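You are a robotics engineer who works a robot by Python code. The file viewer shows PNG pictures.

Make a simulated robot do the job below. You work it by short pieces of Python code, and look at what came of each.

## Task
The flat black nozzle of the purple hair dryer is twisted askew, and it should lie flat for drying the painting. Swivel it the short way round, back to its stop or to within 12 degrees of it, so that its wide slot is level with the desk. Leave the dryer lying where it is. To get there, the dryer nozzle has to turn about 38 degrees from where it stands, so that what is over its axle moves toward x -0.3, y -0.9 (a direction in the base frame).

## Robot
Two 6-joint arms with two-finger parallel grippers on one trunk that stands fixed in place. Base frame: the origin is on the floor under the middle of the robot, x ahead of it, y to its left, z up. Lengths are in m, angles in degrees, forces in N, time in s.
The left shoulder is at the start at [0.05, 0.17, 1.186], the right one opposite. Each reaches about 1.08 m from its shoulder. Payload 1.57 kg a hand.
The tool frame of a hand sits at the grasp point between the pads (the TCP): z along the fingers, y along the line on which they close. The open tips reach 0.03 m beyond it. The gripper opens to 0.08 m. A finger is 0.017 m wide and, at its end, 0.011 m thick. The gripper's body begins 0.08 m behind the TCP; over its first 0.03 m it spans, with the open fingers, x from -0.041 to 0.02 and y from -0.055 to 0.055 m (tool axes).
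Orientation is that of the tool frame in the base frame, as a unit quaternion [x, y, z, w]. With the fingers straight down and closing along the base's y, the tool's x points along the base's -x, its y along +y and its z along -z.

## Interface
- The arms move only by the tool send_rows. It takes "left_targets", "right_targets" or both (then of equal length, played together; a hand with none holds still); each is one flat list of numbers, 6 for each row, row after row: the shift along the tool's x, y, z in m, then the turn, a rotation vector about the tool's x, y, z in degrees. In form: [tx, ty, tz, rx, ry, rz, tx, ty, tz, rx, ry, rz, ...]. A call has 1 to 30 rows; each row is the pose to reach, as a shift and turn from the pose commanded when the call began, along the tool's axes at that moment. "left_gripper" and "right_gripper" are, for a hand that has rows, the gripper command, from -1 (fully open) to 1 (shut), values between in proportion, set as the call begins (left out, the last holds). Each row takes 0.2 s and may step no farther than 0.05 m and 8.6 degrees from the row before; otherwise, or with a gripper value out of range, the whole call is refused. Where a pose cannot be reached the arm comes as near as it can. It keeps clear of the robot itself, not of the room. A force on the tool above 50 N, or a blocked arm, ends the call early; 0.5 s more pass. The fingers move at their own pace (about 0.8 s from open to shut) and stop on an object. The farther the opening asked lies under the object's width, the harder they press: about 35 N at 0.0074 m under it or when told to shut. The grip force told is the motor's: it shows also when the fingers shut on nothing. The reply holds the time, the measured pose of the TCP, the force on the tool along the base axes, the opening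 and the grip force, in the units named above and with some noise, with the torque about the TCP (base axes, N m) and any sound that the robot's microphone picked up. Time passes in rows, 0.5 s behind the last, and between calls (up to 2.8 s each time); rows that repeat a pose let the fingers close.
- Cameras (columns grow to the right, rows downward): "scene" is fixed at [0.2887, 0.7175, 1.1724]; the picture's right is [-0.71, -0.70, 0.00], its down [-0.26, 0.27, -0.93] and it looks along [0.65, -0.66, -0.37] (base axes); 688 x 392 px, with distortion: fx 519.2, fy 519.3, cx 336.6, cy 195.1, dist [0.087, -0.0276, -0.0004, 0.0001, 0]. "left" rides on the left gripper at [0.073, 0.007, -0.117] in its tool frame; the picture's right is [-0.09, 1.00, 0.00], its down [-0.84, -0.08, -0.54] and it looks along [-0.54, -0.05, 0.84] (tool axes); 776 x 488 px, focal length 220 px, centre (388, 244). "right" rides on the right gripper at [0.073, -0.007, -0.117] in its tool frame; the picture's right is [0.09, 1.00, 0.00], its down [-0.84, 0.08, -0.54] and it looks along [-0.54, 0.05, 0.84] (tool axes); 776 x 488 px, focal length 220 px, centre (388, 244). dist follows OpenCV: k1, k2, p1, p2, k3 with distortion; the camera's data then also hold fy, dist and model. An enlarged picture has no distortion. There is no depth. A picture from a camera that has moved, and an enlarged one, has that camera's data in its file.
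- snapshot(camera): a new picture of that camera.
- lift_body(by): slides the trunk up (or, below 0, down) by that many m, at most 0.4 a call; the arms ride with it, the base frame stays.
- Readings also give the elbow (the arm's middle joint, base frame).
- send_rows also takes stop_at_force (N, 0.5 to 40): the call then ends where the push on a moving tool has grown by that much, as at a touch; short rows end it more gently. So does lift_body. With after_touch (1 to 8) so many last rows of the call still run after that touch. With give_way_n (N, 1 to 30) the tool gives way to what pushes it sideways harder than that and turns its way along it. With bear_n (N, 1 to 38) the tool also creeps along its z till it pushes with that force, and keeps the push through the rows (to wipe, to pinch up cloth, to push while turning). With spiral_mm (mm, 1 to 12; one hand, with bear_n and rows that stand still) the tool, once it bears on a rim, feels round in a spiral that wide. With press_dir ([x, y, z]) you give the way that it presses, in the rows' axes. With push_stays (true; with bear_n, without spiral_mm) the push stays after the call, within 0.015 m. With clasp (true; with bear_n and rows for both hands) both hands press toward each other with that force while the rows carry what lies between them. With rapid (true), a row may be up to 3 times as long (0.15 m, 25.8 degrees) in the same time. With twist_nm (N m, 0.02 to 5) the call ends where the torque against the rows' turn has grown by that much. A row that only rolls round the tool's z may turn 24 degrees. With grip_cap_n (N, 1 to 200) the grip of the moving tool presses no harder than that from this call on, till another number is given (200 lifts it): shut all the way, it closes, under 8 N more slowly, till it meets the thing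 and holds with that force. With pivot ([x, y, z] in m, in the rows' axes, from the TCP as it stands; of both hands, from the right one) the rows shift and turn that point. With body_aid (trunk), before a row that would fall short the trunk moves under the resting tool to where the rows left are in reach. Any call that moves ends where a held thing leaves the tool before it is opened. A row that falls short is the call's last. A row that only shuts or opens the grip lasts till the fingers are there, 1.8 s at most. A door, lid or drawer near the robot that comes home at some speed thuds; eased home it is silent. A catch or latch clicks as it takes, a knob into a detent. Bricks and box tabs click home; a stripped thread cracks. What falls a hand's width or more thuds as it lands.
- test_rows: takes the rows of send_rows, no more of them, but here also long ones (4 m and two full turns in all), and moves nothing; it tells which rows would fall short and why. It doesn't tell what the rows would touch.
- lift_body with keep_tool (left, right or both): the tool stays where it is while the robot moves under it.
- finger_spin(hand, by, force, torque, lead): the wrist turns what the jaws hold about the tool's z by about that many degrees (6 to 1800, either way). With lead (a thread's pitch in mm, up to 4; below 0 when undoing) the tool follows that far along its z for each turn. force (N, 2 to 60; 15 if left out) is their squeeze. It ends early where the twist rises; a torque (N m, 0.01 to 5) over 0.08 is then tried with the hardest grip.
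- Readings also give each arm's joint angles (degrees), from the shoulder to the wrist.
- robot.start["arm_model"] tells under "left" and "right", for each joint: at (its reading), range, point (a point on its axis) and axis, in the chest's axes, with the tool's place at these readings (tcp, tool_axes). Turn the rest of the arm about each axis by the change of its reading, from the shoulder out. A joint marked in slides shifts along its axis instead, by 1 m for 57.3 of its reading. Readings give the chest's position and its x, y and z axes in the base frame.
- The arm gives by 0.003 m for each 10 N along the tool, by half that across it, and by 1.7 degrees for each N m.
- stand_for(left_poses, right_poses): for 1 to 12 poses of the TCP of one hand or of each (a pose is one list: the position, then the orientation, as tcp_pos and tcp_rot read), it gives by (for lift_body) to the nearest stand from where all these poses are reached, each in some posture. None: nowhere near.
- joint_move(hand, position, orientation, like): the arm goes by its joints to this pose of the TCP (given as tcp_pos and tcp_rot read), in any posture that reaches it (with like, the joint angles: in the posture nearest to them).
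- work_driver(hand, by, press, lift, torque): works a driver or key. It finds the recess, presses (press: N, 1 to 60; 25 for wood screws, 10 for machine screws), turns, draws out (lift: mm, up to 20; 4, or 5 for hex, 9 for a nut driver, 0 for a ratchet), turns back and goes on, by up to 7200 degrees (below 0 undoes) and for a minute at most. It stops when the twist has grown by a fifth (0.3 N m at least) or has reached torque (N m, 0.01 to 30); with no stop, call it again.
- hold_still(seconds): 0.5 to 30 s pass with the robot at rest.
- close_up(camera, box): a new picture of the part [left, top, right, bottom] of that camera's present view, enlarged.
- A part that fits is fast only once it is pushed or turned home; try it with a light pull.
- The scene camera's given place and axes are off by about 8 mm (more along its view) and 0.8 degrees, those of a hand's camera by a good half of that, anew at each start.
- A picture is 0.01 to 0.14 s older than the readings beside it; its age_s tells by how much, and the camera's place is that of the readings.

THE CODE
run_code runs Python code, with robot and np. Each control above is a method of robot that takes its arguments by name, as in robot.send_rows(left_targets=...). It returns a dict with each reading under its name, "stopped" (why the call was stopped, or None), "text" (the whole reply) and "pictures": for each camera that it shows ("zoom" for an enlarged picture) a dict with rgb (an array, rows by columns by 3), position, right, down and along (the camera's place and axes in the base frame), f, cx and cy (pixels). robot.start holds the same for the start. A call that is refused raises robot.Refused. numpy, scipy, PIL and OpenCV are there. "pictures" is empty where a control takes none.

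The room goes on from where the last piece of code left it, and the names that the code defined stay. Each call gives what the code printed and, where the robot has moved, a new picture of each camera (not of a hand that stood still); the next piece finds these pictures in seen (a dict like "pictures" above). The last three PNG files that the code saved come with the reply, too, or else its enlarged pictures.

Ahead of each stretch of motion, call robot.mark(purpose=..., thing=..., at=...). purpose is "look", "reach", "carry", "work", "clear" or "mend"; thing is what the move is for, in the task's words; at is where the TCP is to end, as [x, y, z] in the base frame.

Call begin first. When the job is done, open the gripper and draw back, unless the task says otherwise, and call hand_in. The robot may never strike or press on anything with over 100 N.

Request:
begin()

```text
The code runs in /workdir/runs/start0.
time: 0.0
left_tcp_pos: [0.7943, 0.1705, 0.9638]
left_tcp_rot: [0.0, 1.0, 0.0, -0.001]
left_wrist_force: [0.3, -0.3, 0.1]
left_torque: [-0.03, 0.01, 0.01]
left_opening: 0.0798
left_grasp_force: 0.0
left_joint angles: [0.0, 0.0, 8.9, 10.7, 0.0, -90.0, 0.0]
left_elbow: [0.6911, 0.1724, 1.188]
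right_tcp_pos: [0.6561, -0.0101, 0.9635]
right_tcp_rot: [0.0, 1.0, 0.0, -0.001]
right_wrist_force: [-0.1, -0.2, 0.0]
right_torque: [-0.02, 0.01, 0.03]
right_opening: 0.08
right_grasp_force: 0.1
right_joint angles: [-14.7, 0.0, 6.4, 6.4, 0.0, -90.0, 14.7]
right_elbow: [0.5581, -0.0364, 1.1851]
trunk travel left (down, up): [-0.691, 0.279]
chest position: [0.0039, 0.0006, 1.1849]
chest axes: [[1.0, 0.0004, -0.0016], [-0.0004, 1.0, -0.0002], [0.0016, 0.0002, 1.0]]
at 0 s; pictures: scene, right, left
```

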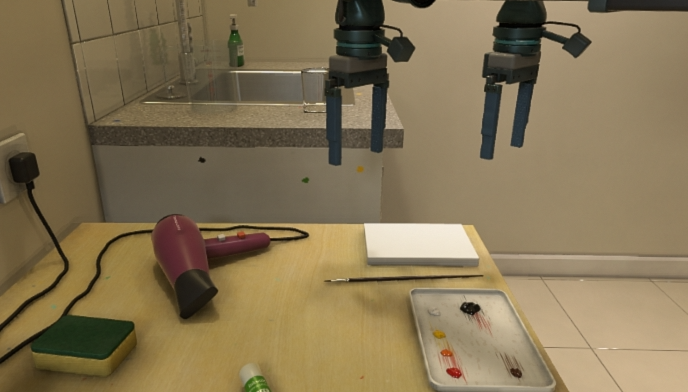

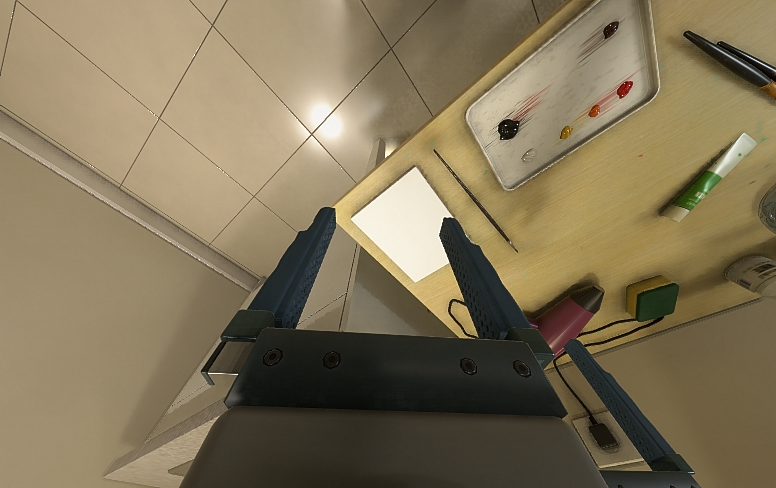

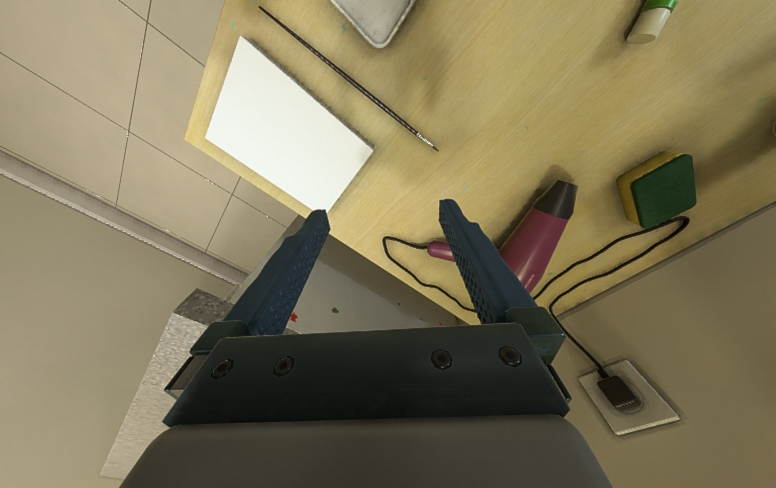

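```python
import json
print(robot.start.keys())
for k,v in robot.start['pictures'].items():
    print(k,{a:(b if a!='rgb' else b.shape) for a,b in v.items()})
print(robot.start['arm_model'])
z1=robot.close_up(camera='scene',box=[130,195,290,335])
z2=robot.close_up(camera='left',box=[480,160,620,300])
z3=robot.close_up(camera='right',box=[510,255,630,365])
for z in (z1,z2,z3): print({a:(b if a!='rgb' else b.shape) for a,b in z['pictures']['zoom'].items()})
```

```text
dict_keys(['stopped', 'text', 'time', 'left_tcp_pos', 'left_tcp_rot', 'left_wrist_force', 'left_torque', 'left_opening', 'left_grasp_force', 'left_joint angles', 'left_elbow', 'right_tcp_pos', 'right_tcp_rot', 'right_wrist_force', 'right_torque', 'right_opening', 'right_grasp_force', 'right_joint angles', 'right_elbow', 'trunk travel left (down, up)', 'chest position', 'chest axes', 'pictures', 'arm_model'])
scene {'position': array([0.2887, 0.7175, 1.1724]), 'right': array([-0.7103, -0.7039,  0.    ]), 'down': array([-0.2633,  0.2657, -0.9274]), 'along': array([ 0.6528, -0.6587, -0.374 ]), 'f': 519.2, 'cx': 336.6, 'cy': 195.1, 'fy': 519.3, 'dist': array([ 0.087 , -0.0276, -0.0004,  0.0001,  0.    ]), 'model': 'radial', 'age_s': 0.042, 'rgb': (392, 688, 3)}
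right {'position': array([ 0.5837, -0.0186,  1.0799]), 'right': array([-9.180e-02,  9.958e-01,  7.000e-04]), 'down': array([0.8368, 0.0768, 0.5421]), 'along': array([ 0.5397,  0.0504, -0.8404]), 'f': 220.3, 'cx': 388.0, 'cy': 244.0, 'age_s': 0.02, 'rgb': (488, 776, 3)}
left {'position': array([0.7196, 0.1773, 1.082 ]), 'right': array([ 0.0906,  0.9959, -0.0012]), 'down': array([ 0.8374, -0.0756,  0.5412]), 'along': array([ 0.5389, -0.0501, -0.8408]), 'f': 220.3, 'cx': 388.0, 'cy': 244.0, 'age_s': 0.033, 'rgb': (488, 776, 3)}
{'left': {'at': [0.0, 0.0, 8.87, 10.72, 0.0, -89.97, 0.0], 'range': [[-107.0, 107.0], [0.0, 0.0], [0.0, 14.0], [0.0, 14.0], [-164.0, 164.0], [-115.0, 115.0], [-172.0, 172.0]], 'point': [[0.0483, 0.1697, -0.1092], [0.0481, 0.1697, 0.0008], [0.483, 0.1697, 0.0015], [0.69, 0.1697, 0.0019], [0.69, 0.1697, 0.0019], [0.7901, 0.1697, 0.002], [0.7902, 0.1697, -0.063]], 'axis': [[-0.0016, -0.0002, 1.0], [0.0, 0.0, 0.0], [1.0, 0.0, 0.0016], [1.0, 0.0, 0.0016], [-1.0, 0.0, -0.0016], [0.0, -1.0, -0.0003], [-0.0021, -0.0003, 1.0]], 'slides': [False, False, True, True, False, False, False], 'tcp': [0.7905, 0.1698, -0.218], 'tool_axes': [[-1.0, 0.0, -0.0021], [0.0, 1.0, 0.0003], [0.0021, 0.0003, -1.0]]}, 'right': {'at': [-14.74, 0.01, 6.44, 6.45, -0.01, -89.96, 14.72], 'range': [[-107.0, 107.0], [0.0, 0.0], [0.0, 14.0], [0.0, 14.0], [-164.0, 164.0], [-115.0, 115.0], [-172.0, 172.0]], 'point': [[0.0483, -0.1703, -0.1092], [0.0481, -0.1703, 0.0008], [0.4277, -0.0705, 0.0014], [0.5558, -0.0368, 0.0016], [0.5558, -0.0368, 0.0016], [0.6525, -0.0113, 0.0018], [0.6527, -0.0113, -0.0632]], 'axis': [[0.0016, 0.0002, -1.0], [0.0, 0.0, 0.0], [0.9671, 0.2544, 0.0016], [0.9671, 0.2544, 0.0016], [0.9671, 0.2544, 0.0016], [0.2544, -0.9671, 0.0003], [0.0023, 0.0003, -1.0]], 'slides':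 [False, False, True, True, False, False, False], 'tcp': [0.653, -0.0113, -0.2182], 'tool_axes': [[-1.0, -0.0004, -0.0023], [-0.0004, 1.0, 0.0003], [0.0023, 0.0003, -1.0]]}}
{'position': array([0.2887, 0.7175, 1.1724]), 'right': array([-0.7103, -0.7039,  0.    ]), 'down': array([-0.2633,  0.2657, -0.9274]), 'along': array([ 0.6528, -0.6587, -0.374 ]), 'f': 1450.5, 'cx': 693.6, 'cy': 0.1, 'age_s': 0.042, 'rgb': (389, 688, 3)}
{'position': array([0.7196, 0.1773, 1.082 ]), 'right': array([ 0.0906,  0.9959, -0.0012]), 'down': array([ 0.8374, -0.0756,  0.5412]), 'along': array([ 0.5389, -0.0501, -0.8408]), 'f': 767.8, 'cx': -176.7, 'cy': 292.8, 'age_s': 0.033, 'rgb': (488, 776, 3)}
{'position': array([ 0.5837, -0.0186,  1.0799]), 'right': array([-9.180e-02,  9.958e-01,  7.000e-04]), 'down': array([0.8368, 0.0768, 0.5421]), 'along': array([ 0.5397,  0.0504, -0.8404]), 'f': 977.2, 'cx': -419.4, 'cy': -48.8, 'age_s': 0.02, 'rgb': (488, 776, 3)}
at 0 s; pictures: 002_zoom.png, 003_zoom.png, 004_zoom.png
```

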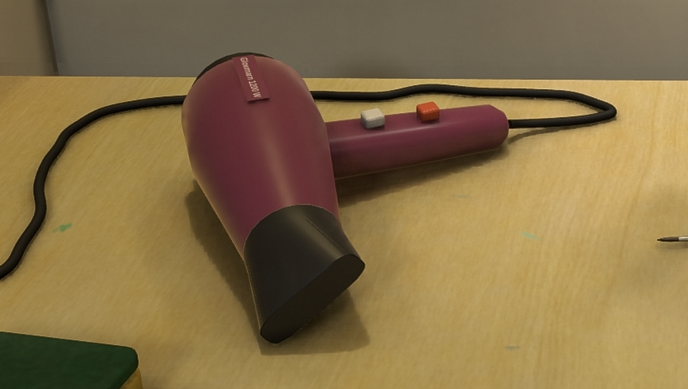

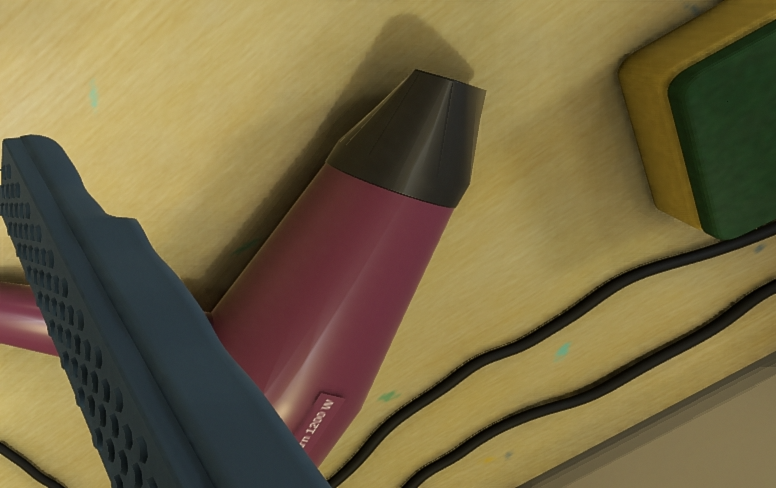

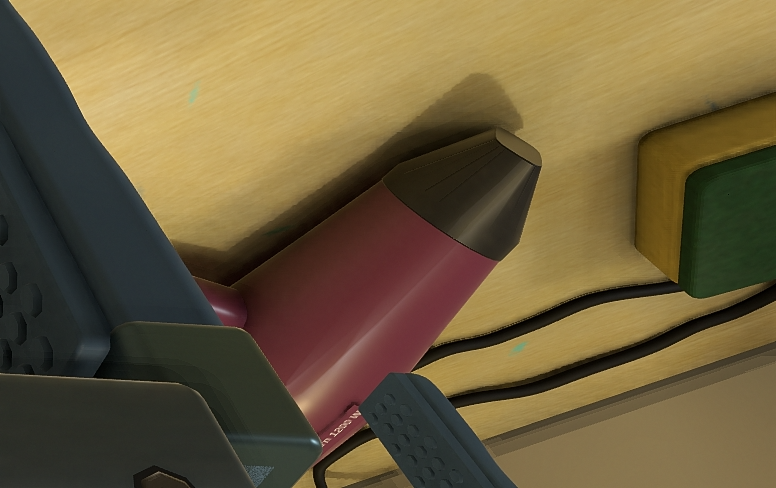

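```python
import cv2
from PIL import Image
from scipy.spatial.transform import Rotation as R
np.set_printoptions(precision=4,suppress=True)
def ray(c,u,v):
    if 'dist' in c and c.get('dist') is not None:
        K=np.array([[c['f'],0,c['cx']],[0,c.get('fy',c['f']),c['cy']],[0,0,1]])
        x,y=cv2.undistortPoints(np.array([[[u,v]]],float),K,np.array(c['dist']))[0,0]
    else:
        x=(u-c['cx'])/c['f'];y=(v-c['cy'])/c['f']
    d=np.array(c['right'])*x+np.array(c['down'])*y+np.array(c['along'])
    return np.array(c['position']),d/np.linalg.norm(d)
def tri(*obs):
    A=np.zeros((3,3));b=np.zeros(3);rs=[ray(*o) for o in obs]
    for p,d in rs:
        M=np.eye(3)-np.outer(d,d);A+=M;b+=M@p
    X=np.linalg.solve(A,b)
    return X,[float(np.linalg.norm(np.cross(X-p,d))) for p,d in rs]
def onz(c,u,v,z):
    p,d=ray(c,u,v);return p+d*(z-p[2])/d[2]
def proj(c,X):
    X=np.atleast_2d(X)-c['position']
    x=X@c['right'];y=X@c['down'];z=X@c['along']
    x=x/z;y=y/z
    if c.get('dist') is not None:
        k1,k2,p1,p2,k3=c['dist'];r2=x*x+y*y;s=1+k1*r2+k2*r2*r2+k3*r2**3
        x,y=x*s+2*p1*x*y+p2*(r2+2*x*x),y*s+p1*(r2+2*y*y)+2*p2*x*y
    return np.stack([c['cx']+c['f']*x,c['cy']+c.get('fy',c['f'])*y],1)
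S0,L0,R0=[robot.start['pictures'][k] for k in('scene','left','right')]
ZS,ZL,ZR=[z['pictures']['zoom'] for z in(z1,z2,z3)]
print('speck A',tri((ZS,529,235),(ZL,94,96),(ZR,194,95)))
print('speck B',tri((ZS,64,228),(ZL,563,350),(ZR,519,348)))
print('brush tip',tri((S0,324,281),(L0,438,151),(R0,518,252)))
print('brush end',tri((S0,483,275.5),(L0,259,6),(R0,434,150)))
print('canvas', tri((S0,479,257),(L0,241,36),(R0,415,166)), tri((S0,366,258),(L0,374,149)), tri((S0,463,224),(L0,205,138),(R0,351,219)))
print('desk corner',tri((S0,474,225),(L0,185,139),(R0,334,207)))
a=robot.close_up(camera='scene',box=[165,260,235,330]); ZS2=a['pictures']['zoom']
a=robot.close_up(camera='left',box=[520,165,600,245]); ZL2=a['pictures']['zoom']
a=robot.close_up(camera='right',box=[555,265,625,335]); ZR2=a['pictures']['zoom']
```

```text
speck A (array([0.8453, 0.2843, 0.7481]), [0.0016659290008317702, 0.004734962417936234, 0.004070079424579873])
speck B (array([0.9654, 0.4901, 0.7891]), [0.0019924494918213617, 0.011604751337266342, 0.011204037445956565])
brush tip (array([0.7872, 0.2401, 0.7517]), [0.0013768555222684886, 0.004255702611726069, 0.0036612619846156363])
brush end (array([0.6279, 0.0507, 0.7526]), [0.002626972959654887, 0.004915191246113002, 0.005727274033880331])
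canvas (array([0.6502, 0.0265, 0.7659]), [0.001494135116140194, 0.0036114659176722384, 0.004167283944733133]) (array([0.7735, 0.1557, 0.7639]), [0.003711229063949721, 0.0037112290639498818]) (array([ 0.7383, -0.0628,  0.7669]), [0.003566614270258319, 0.001456604866891927, 0.004589074117238105])
desk corner (array([ 0.7328, -0.0945,  0.7552]), [0.002516065185056185, 0.005529343552108006, 0.004088199381235449])
at 0 s; pictures: 005_zoom.png, 006_zoom.png, 007_zoom.png
```

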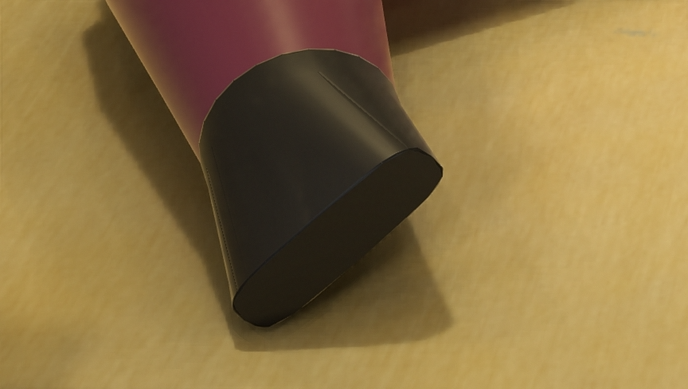

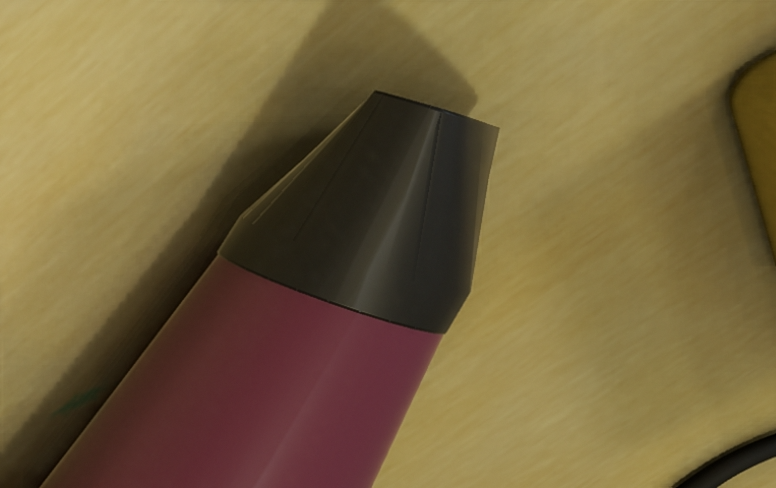

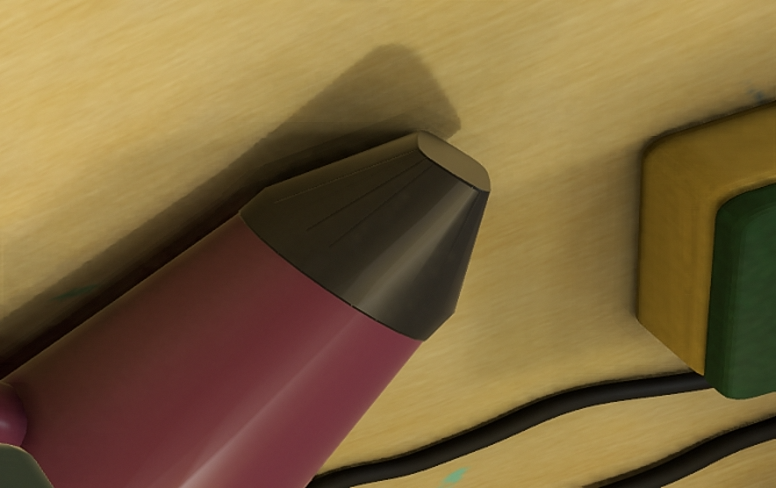

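```python
for dz in (0.02,0.04,0.06,0.1,0.18):
    r=robot.test_rows(left_targets=[0,0,dz,0,0,0]); print(dz,r['text'] if isinstance(r,dict) else r)
r=robot.test_rows(left_targets=[0,0,0.1,0,0,0],right_targets=[0,0,0.1,0,0,0]); print(r)
r=robot.test_rows(left_targets=[0,0.2,0,0,0,0]); print(r)
r=robot.test_rows(left_targets=[0,0.2,0,30,0,0]); print(r)
print(robot.stand_for(left_poses=[[0.84,0.42,0.80,0,1,0,0]]))
a=robot.close_up(camera='scene',box=[310,200,560,340]); ZS3=a['pictures']['zoom']
a=robot.close_up(camera='left',box=[170,0,470,230]); ZL3=a['pictures']['zoom']
a=robot.close_up(camera='right',box=[320,100,580,290]); ZR3=a['pictures']['zoom']
```

```text
0.02 left hand would fall short: row 1 (row 1: the arm can't take that pose from this posture; short by 0.02 m and 0.0 degrees; no clear posture reaches the last pose from here; with body_aid the robot looks for a place from which the rows are in reach)
0.04 left hand would fall short: row 1 (row 1: the arm can't take that pose from this posture; short by 0.039 m and 0.0 degrees; no clear posture reaches the last pose from here; with body_aid the robot looks for a place from which the rows are in reach)
0.06 left hand would fall short: row 1 (row 1: the arm can't take that pose from this posture; short by 0.06 m and 0.0 degrees; no clear posture reaches the last pose from here; with body_aid the robot looks for a place from which the rows are in reach)
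0.1 left hand would fall short: row 1 (row 1: the arm can't take that pose from this posture; short by 0.099 m and 0.0 degrees; the last pose is in reach with the trunk moved by -0.1 m; with body_aid the robot looks for a place from which the rows are in reach)
0.18 left hand would fall short: row 1 (row 1: the arm can't take that pose from this posture; short by 0.179 m and 0.0 degrees; no clear posture reaches the last pose from here; with body_aid the robot looks for a place from which the rows are in reach)
{'stopped': None, 'text': "left hand would fall short: row 1 (row 1: the arm can't take that pose from this posture; short by 0.099 m and 0.0 degrees; the last pose is in reach with the trunk moved by -0.1 m; with body_aid the robot looks for a place from which the rows are in reach)\nright hand would fall short: row 1 (row 1: the arm can't take that pose from this posture; short by 0.099 m and 0.0 degrees; the last pose is in reach with the trunk moved by -0.1 m; with body_aid the robot looks for a place from which the rows are in reach)", 'left hand would fall short': "row 1 (row 1: the arm can't take that pose from this posture; short by 0.099 m and 0.0 degrees; the last pose is in reach with the trunk moved by -0.1 m; with body_aid the robot looks for a place from which the rows are in reach)", 'right hand would fall short': "row 1 (row 1: the arm can't take that pose from this posture; short by 0.099 m and 0.0 degrees; the last pose is in reach with the trunk moved by -0.1 m; with body_aid the robot looks for a place from which the rows are in reach)", 'pictures': {}}
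{'stopped': None, 'text': 'every row is in reach', 'every row is in reach': '', 'pictures': {}}
{'stopped': None, 'text': "left hand would fall short: row 1 (row 1: the arm can't take that pose from this posture; short by 0.14 m and 21.0 degrees; no clear posture reaches the last pose from here; it does with the tool turned by [30.0, 0.0, 0.0] degrees about the base axes; with body_aid the robot looks for a place from which the rows are in reach)", 'left hand would fall short': "row 1 (row 1: the arm can't take that pose from this posture; short by 0.14 m and 21.0 degrees; no clear posture reaches the last pose from here; it does with the tool turned by [30.0, 0.0, 0.0] degrees about the base axes; with body_aid the robot looks for a place from which the rows are in reach)", 'pictures': {}}
{'stopped': None, 'text': 'by: None', 'by': None, 'pictures': {}}
at 0 s; pictures: scene, 017_zoom.png, 018_zoom.png, 019_zoom.png
```

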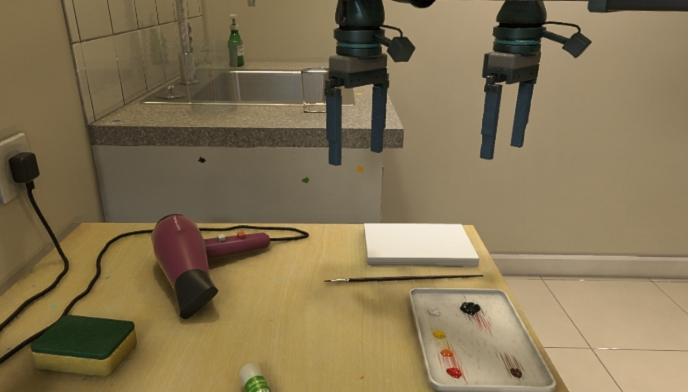

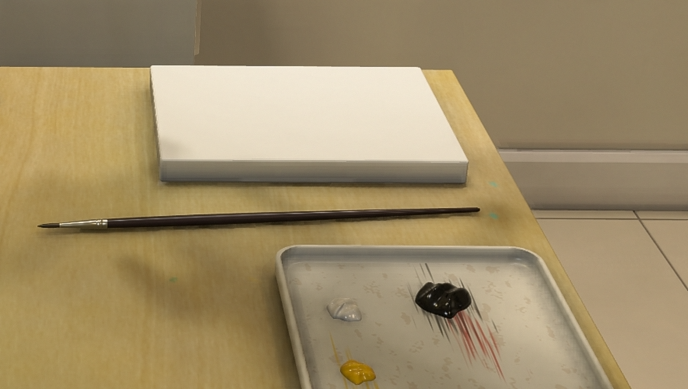

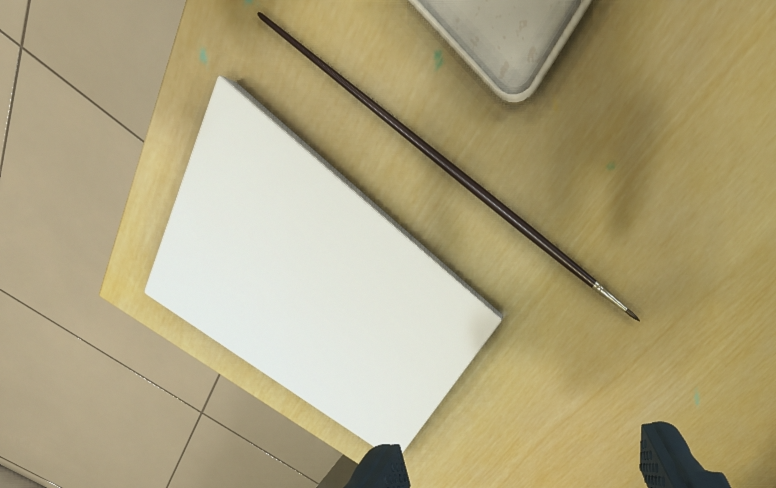

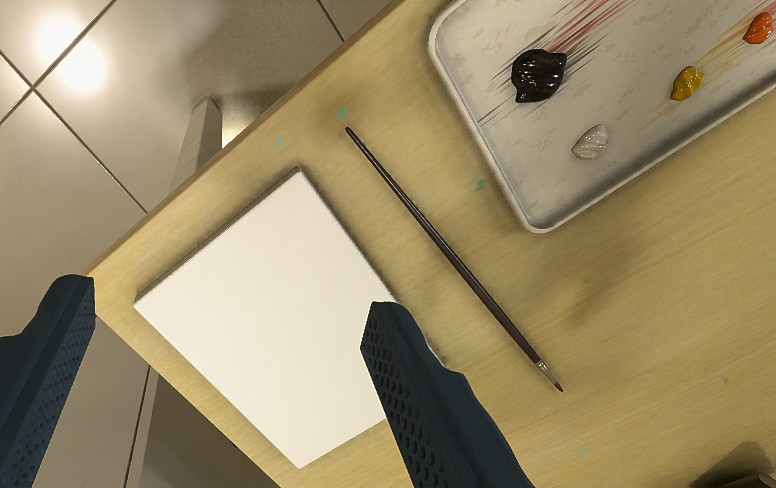

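```python
from scipy.optimize import least_squares
r=robot.test_rows(left_targets=sum([[0,0,0.002*i,0,0,0] for i in range(1,11)],[])); print(r['text'])
a=robot.close_up(camera='right',box=[560,0,776,330]); ZR4=a['pictures']['zoom']
a=robot.close_up(camera='left',box=[560,0,776,260]); ZL4=a['pictures']['zoom']
a=robot.close_up(camera='scene',box=[0,260,300,392]); ZS4=a['pictures']['zoom']
```

```text
left hand would fall short: row 2, 3, 4, 5, 6, 7, 8, 9, 10 (row 2: the arm can't take that pose from this posture; short by 0.004 m and 0.0 degrees; no clear posture reaches the last pose from here; with body_aid the robot looks for a place from which the rows are in reach)
at 0 s; pictures: scene, 022_zoom.png, 023_zoom.png, 024_zoom.png
```

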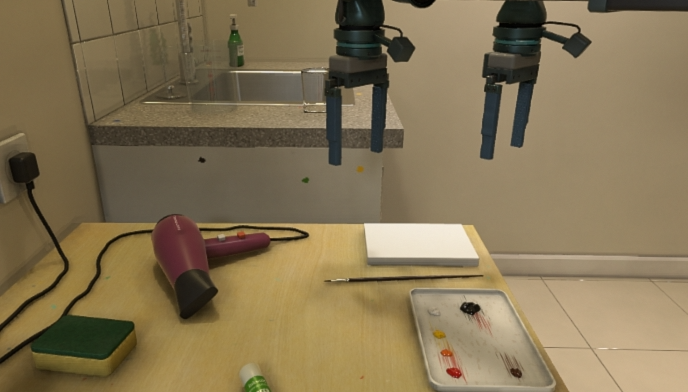

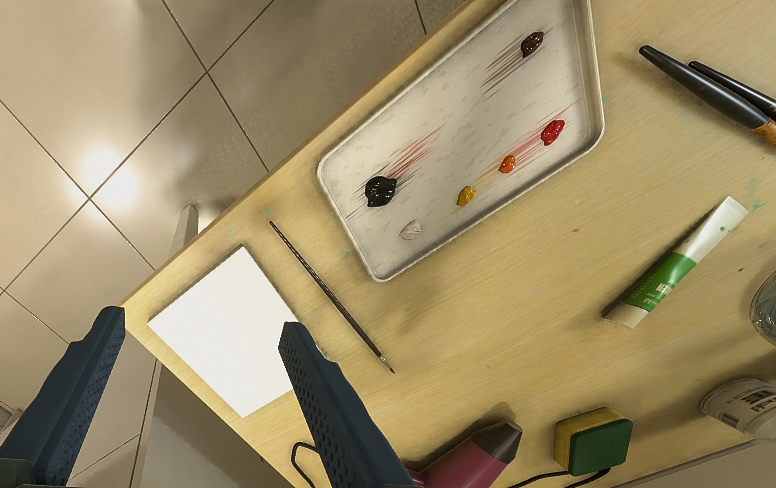

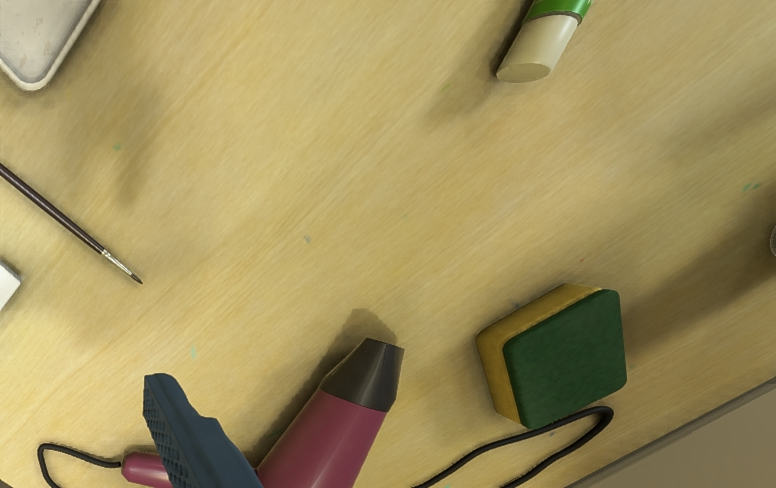

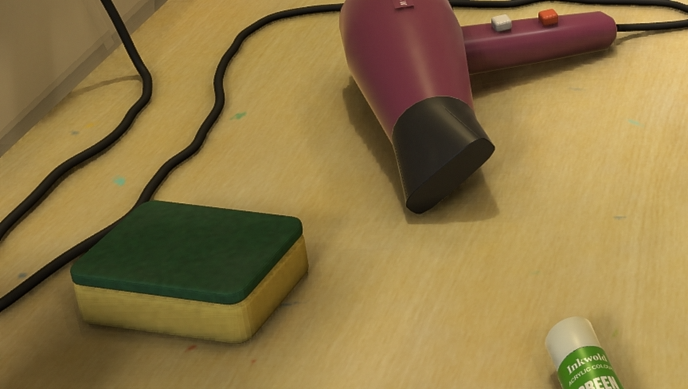

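```python
# observations: name -> list of (camkey, picture, u, v); desk points flagged
obs={
 'spA':[('S',ZS,529,235),('L',ZL,94,96),('R',ZR,194,95)],
 'spB':[('S',ZS4,119,182),('L',ZL,563,350),('R',ZR,519,348)],
 'spC':[('S',ZS,64,228),('L',ZL,388,397)],
 'spD':[('S',ZS4,619,217),('L',ZL4,307,239),('R',ZR3,725,380)],
 'spE':[('S',ZS3,173,280),('L',ZL3,611,167),('R',ZR3,587,281)],
 'spF':[('S',ZS3,494,184),('L',ZL3,203,56),('R',ZR3,279,143)],
 'spG':[('S',ZS3,493,215),('R',ZR3,342,112)],
 'spH':[('L',ZL3,438,59),('R',ZR3,480,186)],
 'spI':[('S',ZS4,22,275),('L',ZL,760,249)],
 'dc':[('S',ZS3,452,70),('L',ZL3,100,295)],
 'btip':[('S',ZS3,38,226.5),('L',ZL3,639.5,320.5),('R',ZR3,562.5,391.5)],
 'bfer':[('S',ZS3,108,223),('L',ZL3,595,284),('R',ZR3,538.5,361)],
 'bend':[('S',ZS3,480,209.5),('L',ZL3,258,13.5),('R',ZR3,346.5,127)],
 'c1':[('S',ZS3,467.5,161),('L',ZL3,219.5,76),('R',ZR3,299,170)],
 'c2':[('S',ZS3,160,160),('L',ZL3,501,319)],
 'c3':[('S',ZS3,420,67.5),('L',ZL3,145,292),('R',ZR3,134,302)],
 'c4':[('S',ZS3,151,66),('R',ZR3,299,468)],
}
desk=['spA','spB','spC','spD','spE','spF','spG','spH','spI','dc']
canv=['c1','c2','c3','c4']
def adj(c,p):
    c=dict(c);Rm=R.from_rotvec(p[3:6]).as_matrix()
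    c['position']=np.array(c['position'])+p[:3]
    for k in('right','down','along'):c[k]=Rm@np.array(c[k])
    return c
names=list(obs)
X0=np.array([tri(*[o[1:] for o in obs[n]])[0] for n in names])
ci={'S':0,'L':1,'R':2}
def res(p,show=False):
    cp=p[:18].reshape(3,6);zd,zc=p[18:20];X=p[20:].reshape(-1,3);r=[]
    for n,x in zip(names,X):
        for k,c,u,v in obs[n]:
            e=(proj(adj(c,cp[ci[k]]),x)[0]-[u,v])/c['f']/0.0015
            r+=list(e)
            if show: print(n,k,e.round(1),x)
        if n in desk:r.append((x[2]-zd)/0.0003)
        if n in canv:r.append((x[2]-zc)/0.0005)
    r+=list(cp[0,:3]/0.006)+list(cp[0,3:]/np.radians(.6))
    for i in(1,2):r+=list(cp[i,:3]/0.003)+list(cp[i,3:]/np.radians(.4))
    return np.array(r)
sol=least_squares(res,np.r_[np.zeros(18),0.75,0.765,X0.ravel()],loss='soft_l1')
res(sol.x,True);CP=sol.x[:18].reshape(3,6);print(CP[:,:3],np.degrees(CP[:,3:]),sol.x[18:20])
ZD=sol.x[18]
```

```text
spA S [0.2 0.2] [0.8444 0.2854 0.7498]
spA L [0.2 0.3] [0.8444 0.2854 0.7498]
spA R [-0.1 -0.4] [0.8444 0.2854 0.7498]
spB S [ 0.5 -0.2] [1.0077 0.5474 0.7497]
spB L [0.2 0. ] [1.0077 0.5474 0.7497]
spB R [0.2 0.4] [1.0077 0.5474 0.7497]
spC S [-0.1 -0.3] [1.0329 0.4646 0.7497]
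spC L [-0.  -0.1] [1.0329 0.4646 0.7497]
spD S [0.4 0.2] [0.7693 0.3568 0.7497]
spD L [-0.1  0.1] [0.7693 0.3568 0.7497]
spD R [0.2 0.2] [0.7693 0.3568 0.7497]
spE S [-0.2 -0.4] [0.7048 0.2243 0.7497]
spE L [ 0.3 -0.5] [0.7048 0.2243 0.7497]
spE R [-0.6  0.5] [0.7048 0.2243 0.7497]
spF S [-0.3 -0.4] [0.6395 0.016  0.7497]
spF L [-0.1  0.5] [0.6395 0.016  0.7497]
spF R [ 0.3 -1.1] [0.6395 0.016  0.7497]
spG S [ 0.2 -0.1] [0.621  0.0479 0.7497]
spG R [0.  0.1] [0.621  0.0479 0.7497]
spH L [-0.   0.5] [0.652  0.1359 0.7498]
spH R [ 0.2 -1. ] [0.652  0.1359 0.7498]
spI S [-0.3  0.4] [0.9517 0.6161 0.7498]
spI L [-0.3 -0.1] [0.9517 0.6161 0.7498]
dc S [-0.3 -0.4] [ 0.7402 -0.1032  0.7497]
dc L [-0.  -0.1] [ 0.7402 -0.1032  0.7497]
btip S [-0.1 -0.1] [0.7874 0.242  0.753 ]
btip L [ 0. -0.] [0.7874 0.242  0.753 ]
btip R [-0. -0.] [0.7874 0.242  0.753 ]
bfer S [-0.8 -0.8] [0.763  0.2134 0.7546]
bfer L [ 0.1 -0.1] [0.763  0.2134 0.7546]
bfer R [-0.2 -0.3] [0.763  0.2134 0.7546]
bend S [-0.2 -0.1] [0.6279 0.0514 0.7518]
bend L [ 0. -0.] [0.6279 0.0514 0.7518]
bend R [-0.1 -0.1] [0.6279 0.0514 0.7518]
c1 S [0.4 0.7] [0.6506 0.0276 0.7634]
c1 L [-0.2 -0.1] [0.6506 0.0276 0.7634]
c1 R [0.2 0.6] [0.6506 0.0276 0.7634]
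c2 S [0.8 0.5] [0.7764 0.1531 0.7635]
c2 L [0.1 0.2] [0.7764 0.1531 0.7635]
c3 S [0.2 0.6] [ 0.7403 -0.0627  0.7634]
c3 L [ 0.1 -0.6] [ 0.7403 -0.0627  0.7634]
c3 R [-0.2  1.9] [ 0.7403 -0.0627  0.7634]
c4 S [-0.4  0.3] [0.8676 0.0627 0.7635]
c4 R [-0.1 -0.2] [0.8676 0.0627 0.7635]
[[ 0.0011 -0.0039 -0.0011]
 [ 0.004   0.0021 -0.0032]
 [-0.0059 -0.0009  0.0043]] [[-0.1501  0.1952  0.2914]
 [-0.2174 -0.1259 -0.193 ]
 [ 0.2045 -0.0465  0.1212]] [0.7497 0.7635]
at 0 s; pictures: none, as the robot has not moved
```

```python
cS2,cL2,cR2=adj(ZS2,CP[0]),adj(ZL2,CP[1]),adj(ZR2,CP[2])
cS1,cL1,cR1=adj(ZS,CP[0]),adj(ZL,CP[1]),adj(ZR,CP[2])
tt=np.linspace(0,2*np.pi,721)
def frame(yaw,pit):
    u=np.array([np.cos(yaw)*np.cos(pit),np.sin(yaw)*np.cos(pit),np.sin(pit)]) # from tip into the body
    l=np.array([-np.sin(yaw),np.cos(yaw),0]);return u,l,np.cross(u,l)
def curves(p):
    T=p[:3];u,l,w=frame(p[3],p[4]);th=p[5];a,b,n,L1,L2,r=p[6:12]
    e1=np.cos(th)*l-np.sin(th)*w;e2=np.sin(th)*l+np.cos(th)*w
    c,s=np.cos(tt),np.sin(tt)
    tip=T+np.outer(a*np.sign(c)*abs(c)**(2/n),e1)+np.outer(b*np.sign(s)*abs(s)**(2/n),e2)
    circ=lambda L,r:T+L*u+r*(np.outer(c,l)+np.outer(s,w))
    return {'tip':tip,'col':circ(L1,r),'seam':circ(L2,r),'fat':circ(p[12],p[13])}
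def dcurve(P,q):
    A=P[:-1];B=P[1:];d=B-A;t=np.clip(((q-A)*d).sum(1)/((d*d).sum(1)+1e-12),0,1)
    return np.min(np.linalg.norm(A+t[:,None]*d-q,axis=1))
pts=[(cS2,'tip',[(233,303),(240,287),(330,207),(385,160),(403,150),(418,148),(432,155),(442,168),(441,182),(433,198),(290,316),(265,327),(250,324),(235,313)]),
(cS2,'seam',[(199,150),(203,125),(218,97),(245,72),(280,55),(315,49),(348,53),(375,66),(392,82)]),
(cL2,'tip',[(375,91),(499,127),(440,109)]),(cL2,'seam',[(219,254),(280,285),(360,313),(443,333)]),(cL2,'col',[(243,214),(471,291)]),
(cR2,'tip',[(418,133),(418,145),(425,155),(450,172),(478,189),(489,191),(490,180),(484,168),(460,151),(432,134)]),
(cR2,'seam',[(240,213),(270,250),(310,280),(353,306),(395,331),(421,341)]),(cR2,'col',[(265,187),(455,312)])]
def ext(P,d,q): # extreme of curve along d should be at q
    d=np.array(d,float);d/=np.linalg.norm(d);return (P@d).max()-np.array(q)@d
def res2(p):
    C=curves(p);r=[]
    for c,k,qs in pts:
        P=proj(c,C[k]);r+=[dcurve(P,np.array(q))/c['f']/0.001 for q in qs]
    for c,k,d,q in[(cL2,'tip',(-1,-.3),(375,91)),(cL2,'tip',(1,.3),(499,127)),(cL2,'seam',(-.85,-.52),(219,254)),(cL2,'seam',(.91,.42),(443,333)),(cR2,'seam',(-.58,-.81),(240,213)),(cR2,'seam',(.79,.61),(421,341)),
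        (cL1,'fat',(.9,.44),(360,411)),(cS1,'fat',(-1,0),(182,115))]:
        r.append(ext(proj(c,C[k]),d,q)/c['f']/0.001)
    r.append(dcurve(proj(cL1,C['fat']),np.array([360,411]))/cL1['f']/0.001)
    r.append(p[4]/np.radians(5))
    return np.array(r)
p0=np.array([0.82,0.44,0.785,-0.33,0,np.radians(38),0.03,0.009,2.6,0.035,0.043,0.024,0.14,0.038])
s2=least_squares(res2,p0,loss='soft_l1',x_scale=[.001]*3+[.01]*3+[.001,.001,.1,.001,.001,.001,.001,.001]);P=s2.x
print(P,np.degrees(P[3:6]),np.abs(s2.fun).max(),np.sqrt((s2.fun**2).mean()))
def overlay(c,p,name):
    im=c['rgb'].copy()
    for k,Q in curves(p).items(): cv2.polylines(im,[(proj(c,Q)*16).astype(np.int32)],True,(0,255,255),1,cv2.LINE_AA,4)
    Image.fromarray(im).save(name)
overlay(cS1,P,'o1.png');overlay(cL1,P,'o2.png');overlay(cR1,P,'o3.png')
cS4=adj(ZS4,CP[0]);cL4=adj(ZL4,CP[1]);cR4=adj(ZR4,CP[2])
print('sponge',[onz(cS4,u,v,ZD) for u,v in[(307,268),(245,342),(82,322)]], tri((cS4,300,219),(cL4,505,343)))
print('tube',onz(cR4,620,320,ZD+.012),onz(cR4,738,205,ZD+.003),'pens',onz(cR4,642,50,ZD+.005),onz(cR4,775,135,ZD+.005),'jar',onz(cR4,705,400,ZD),'glass',onz(cR4,755,310,ZD))
print('handle end',tri((cS1,508,124),(cL4,121,463)))
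```

```text
[ 0.8425  0.4202  0.7724 -0.3483  0.1065  0.6468  0.0299  0.0089  3.8533
  0.0342  0.0448  0.0248  0.1422  0.0384] [-19.9559   6.1026  37.0576] 4.064566293881292 0.7847659224416625
sponge [array([0.8514, 0.5052, 0.7497]), array([0.8179, 0.5534, 0.7497]), array([0.8901, 0.6056, 0.7497])] (array([0.85  , 0.5035, 0.7791]), [0.002591607959040805, 0.0025916079590407237])
tube [0.6904 0.4529 0.7617] [0.5735 0.4828 0.7527] pens [0.4841 0.3035 0.7547] [0.522  0.4581 0.7547] jar [0.7938 0.6777 0.7497] glass [0.6691 0.6121 0.7497]
handle end (array([0.9388, 0.2251, 0.7629]), [0.00022737311192377803, 0.00022737311192378744])
at 0 s; pictures: o1.png, o2.png, o3.png
```

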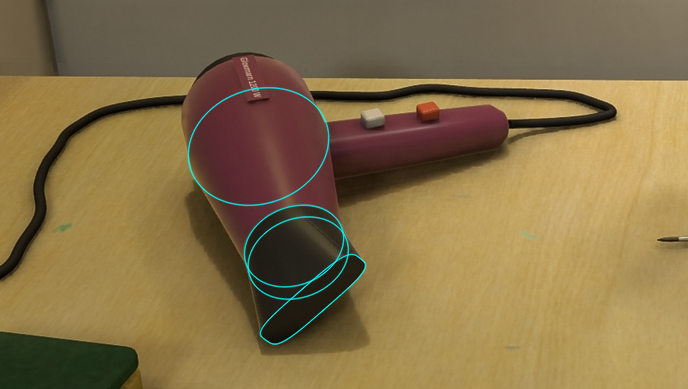

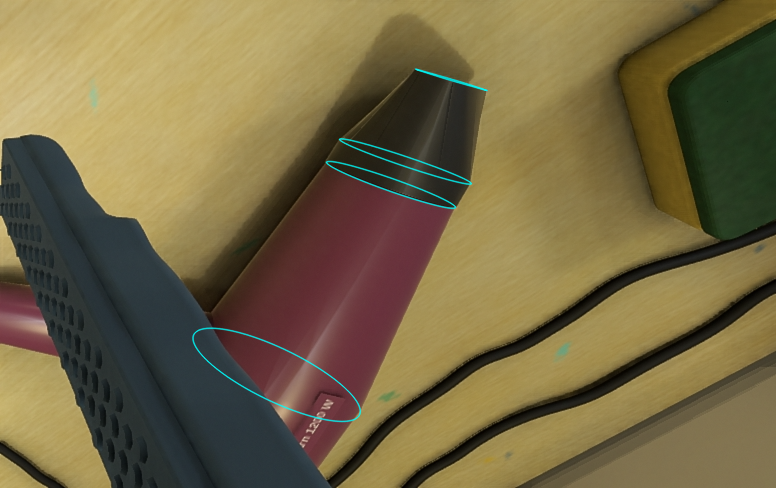

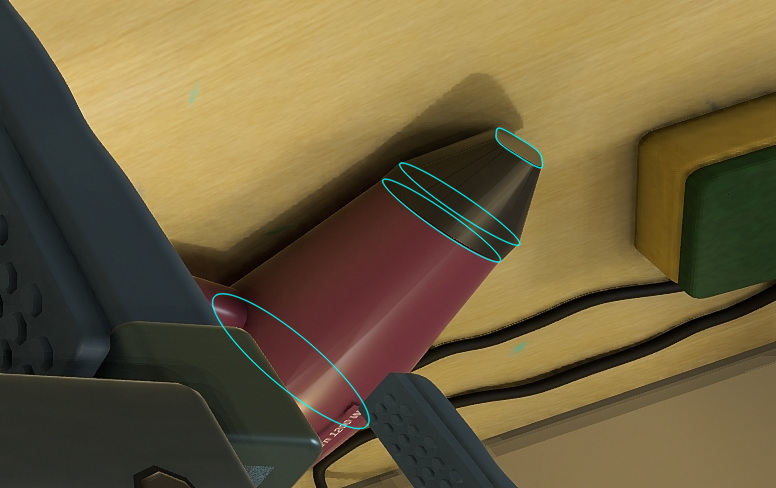

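```python
a=robot.close_up(camera='left',box=[270,170,500,290]); FL=a['pictures']['zoom']
a=robot.close_up(camera='scene',box=[300,80,420,180]); FS=a['pictures']['zoom']
a=robot.close_up(camera='scene',box=[450,80,570,180]); FS2=a['pictures']['zoom']
st=robot.start
def tipsbox(pos,quat,op,x=0.0085,t=0.011):
    Rm=R.from_quat(quat).as_matrix();out=[]
    for s in(-1,1):
        out.append(np.array([pos+Rm@np.array([xx,s*yy,zz]) for xx,yy,zz in[(x,op/2,0),(x,op/2,.03),(-x,op/2,.03),(-x,op/2,0),(-x,op/2,.03),(-x,op/2+t,.03),(x,op/2+t,.03),(x,op/2,.03)]]))
    return out
def drawtips(c,pos,quat,op,name,im=None):
    im=c['rgb'].copy() if im is None else im
    for Q in tipsbox(np.array(pos),quat,op): cv2.polylines(im,[(proj(c,Q)*16).astype(np.int32)],False,(255,255,0),1,cv2.LINE_AA,4)
    Image.fromarray(im).save(name)
drawtips(adj(FL,CP[1]),st['left_tcp_pos'],st['left_tcp_rot'],0.08,'f1.png')
drawtips(adj(FS,CP[0]),st['left_tcp_pos'],st['left_tcp_rot'],0.08,'f2.png')
drawtips(adj(FS2,CP[0]),st['right_tcp_pos'],st['right_tcp_rot'],0.08,'f3.png')
```

```text
at 0 s; pictures: f1.png, f2.png, f3.png
```

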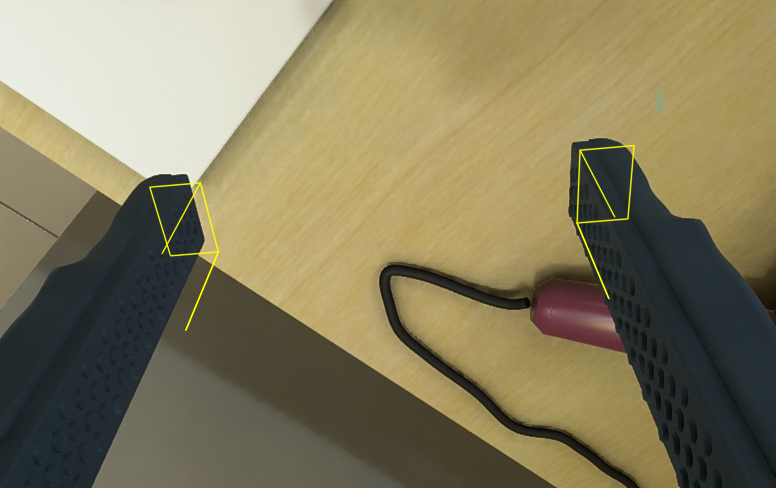

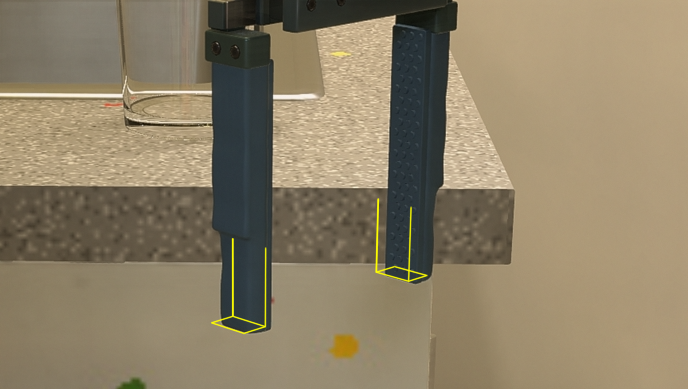

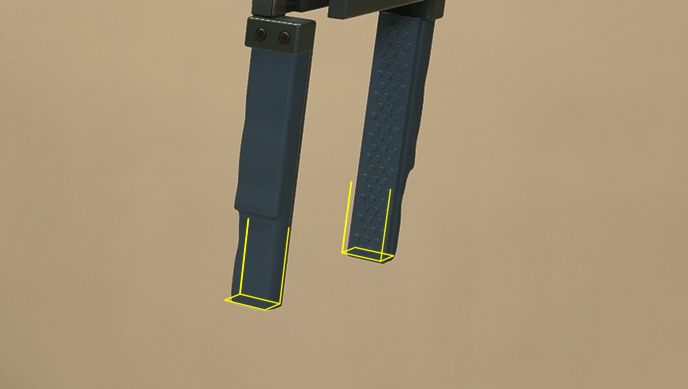

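```python
def tp(hand,x,y,z=0.03):
    return np.array(st[hand+'_tcp_pos'])+R.from_quat(st[hand+'_tcp_rot']).apply([x,y,z])
fix=[('L',FL,tp('left',.0085,-.04),188,175),('L',FL,tp('left',-.0085,-.04),204,241),('L',FL,tp('left',.0085,.04),572,143),('L',FL,tp('left',-.0085,.04),569,213),
('S',FS,tp('left',-.0085,-.04),386,276),('S',FS,tp('left',.0085,-.04),418,283),('S',FS,tp('left',.0085,.04),271,330),
('S',FS2,tp('right',-.0085,-.04),347,258),('S',FS2,tp('right',.0085,-.04),385,263),('S',FS2,tp('right',.0085,.04),282,307),
('R',ZR3,tp('right',.0085,.04),373,302),('R',ZR3,tp('right',-.0085,.04),361,347),('R',ZR3,tp('right',.0085,-.04),94,279),('R',ZR3,tp('right',-.0085,-.04),95,316),
('R',ZR,tp('left',.0085,-.04),392,373)]
def res3(p):
    cp=p[:18].reshape(3,6);r=list(res(p))
    for k,c,X,u,v in fix[:-1]:
        c2=adj(c,cp[ci[k]]);d=np.linalg.norm(X-c2['position'])
        r+=list((proj(c2,X)[0]-[u,v])/c['f']*d/0.0008)
    return np.array(r)
sol=least_squares(res3,sol.x,loss='soft_l1');CP=sol.x[:18].reshape(3,6);ZD=sol.x[18]
print(CP[:,:3],np.degrees(CP[:,3:]),sol.x[18:20]);print(sol.fun[-28:].round(1), np.abs(sol.fun).max())
old=dict(cS2=cS2,cL2=cL2,cR2=cR2)
cS2,cL2,cR2=adj(ZS2,CP[0]),adj(ZL2,CP[1]),adj(ZR2,CP[2])
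cS1,cL1,cR1=adj(ZS,CP[0]),adj(ZL,CP[1]),adj(ZR,CP[2])
m={id(old['cS2']):cS2,id(old['cL2']):cL2,id(old['cR2']):cR2}
pts=[(m[id(c)],k,q) for c,k,q in pts]
s2=least_squares(res2,P,loss='soft_l1',x_scale=[.001]*3+[.01]*3+[.001,.001,.1,.001,.001,.001,.001,.001]);P=s2.x
print(P,np.degrees(P[3:6]),s2.fun.round(1))
print({k:(v[:,2].min()-ZD).round(4) for k,v in curves(P).items()})
overlay(cS2,P,'o1.png');overlay(cL2,P,'o2.png');overlay(cR2,P,'o3.png')
```

```text
[[-0.0021 -0.0006  0.002 ]
 [ 0.0054  0.0035 -0.0023]
 [-0.0042 -0.001   0.0035]] [[-0.1003  0.1948  0.5302]
 [-0.1492 -0.2526 -0.0437]
 [ 0.3757 -0.1537  0.2731]] [0.7492 0.7631]
[ 0.8 -0.5  1.5  0.5 -0.4 -0.5 -0.4  0.3 -1.1 -0.7 -1.1  0.4  1.1 -0.5
 -0.  -1.4  0.2  0.6  1.3 -0.2 -0.7 -1.5 -1.1  0.3  0.4 -1.8  0.7  4.1] 4.096494445545661
[ 0.8448  0.4238  0.7719 -0.347   0.1081  0.6451  0.0302  0.009   3.8717
  0.0344  0.045   0.025   0.1429  0.0387] [-19.879    6.1919  36.9619] [ 0.2  0.9  0.1  0.9  0.8  0.5  0.4  0.4  0.2  1.3  0.2  0.4  0.1  0.
  1.   0.9  1.   0.9  0.8  0.7  0.5  0.5  0.8  0.3  0.4  0.2  0.1  0.1
  0.5  0.   0.4  0.   0.5  0.1  0.4  0.7  0.5  1.   0.2  0.1  0.2  0.1
  0.3  0.6  0.   1.6  0.9  0.2  0.9  0.1  0.2  0.4  0.6  0.3  0.5  1.4
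  0.8 -4.8  0.3  1.2]
{'tip': np.float64(0.0009), 'col': np.float64(0.0016), 'seam': np.float64(0.0027), 'fat': np.float64(-0.0004)}
at 0 s; pictures: o1.png, o2.png, o3.png
```

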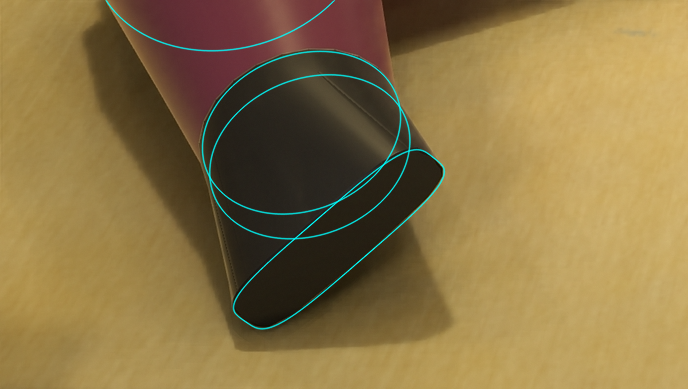

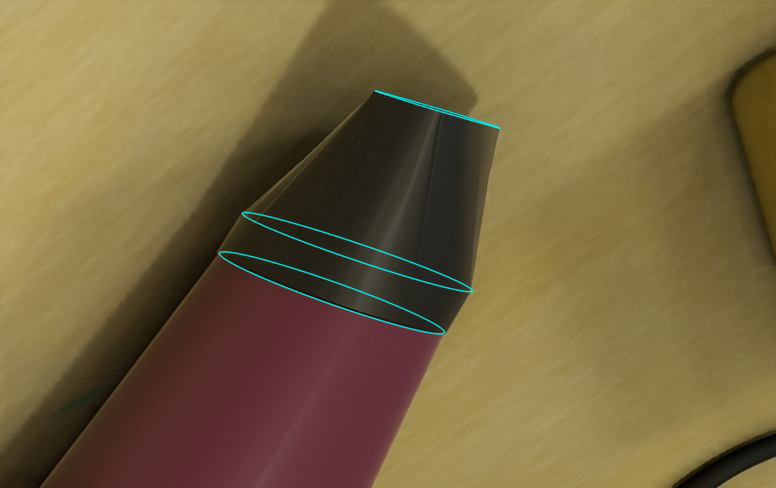

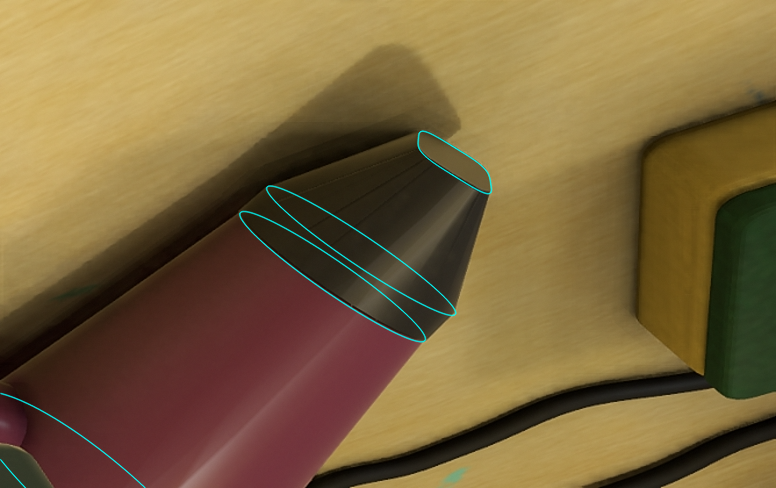

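```python
R0L=R.from_quat(st['left_tcp_rot']);p0L=np.array(st['left_tcp_pos'])
def row(pc,Rc,p,Rt): return list(Rc.inv().apply(np.array(p)-pc))+list(np.degrees((Rc.inv()*Rt).as_rotvec()))
# find wrist-to-TCP length by test only
for Lw in (0.205,0.21,0.215,0.22,0.225,0.23,0.235,0.24):
    Rt=R.from_euler('y',-90,degrees=True)*R0L
    W=p0L-Lw*R0L.apply([0,0,1]);p=W+Lw*Rt.apply([0,0,1])
    print(Lw,robot.test_rows(left_targets=row(p0L,R0L,p,Rt))['text'][:140])
```

```text
0.205 left hand would fall short: row 1 (row 1: the arm can't take that pose from this posture; short by 0.29 m and 90.0 degrees; no clear posture
0.21 left hand would fall short: row 1 (row 1: the arm can't take that pose from this posture; short by 0.297 m and 90.0 degrees; no clear postur
0.215 left hand would fall short: row 1 (row 1: the arm can't take that pose from this posture; short by 0.304 m and 90.0 degrees; no clear postur
0.22 left hand would fall short: row 1 (row 1: the arm can't take that pose from this posture; short by 0.311 m and 90.0 degrees; another posture
0.225 left hand would fall short: row 1 (row 1: the arm can't take that pose from this posture; short by 0.318 m and 90.0 degrees; no clear postur
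0.23 left hand would fall short: row 1 (row 1: the arm can't take that pose from this posture; short by 0.325 m and 90.0 degrees; no clear postur
0.235 left hand would fall short: row 1 (row 1: the arm can't take that pose from this posture; short by 0.332 m and 90.0 degrees; no clear postur
0.24 left hand would fall short: row 1 (row 1: the arm can't take that pose from this posture; short by 0.339 m and 90.0 degrees; no clear postur
at 0 s; pictures: scene
```

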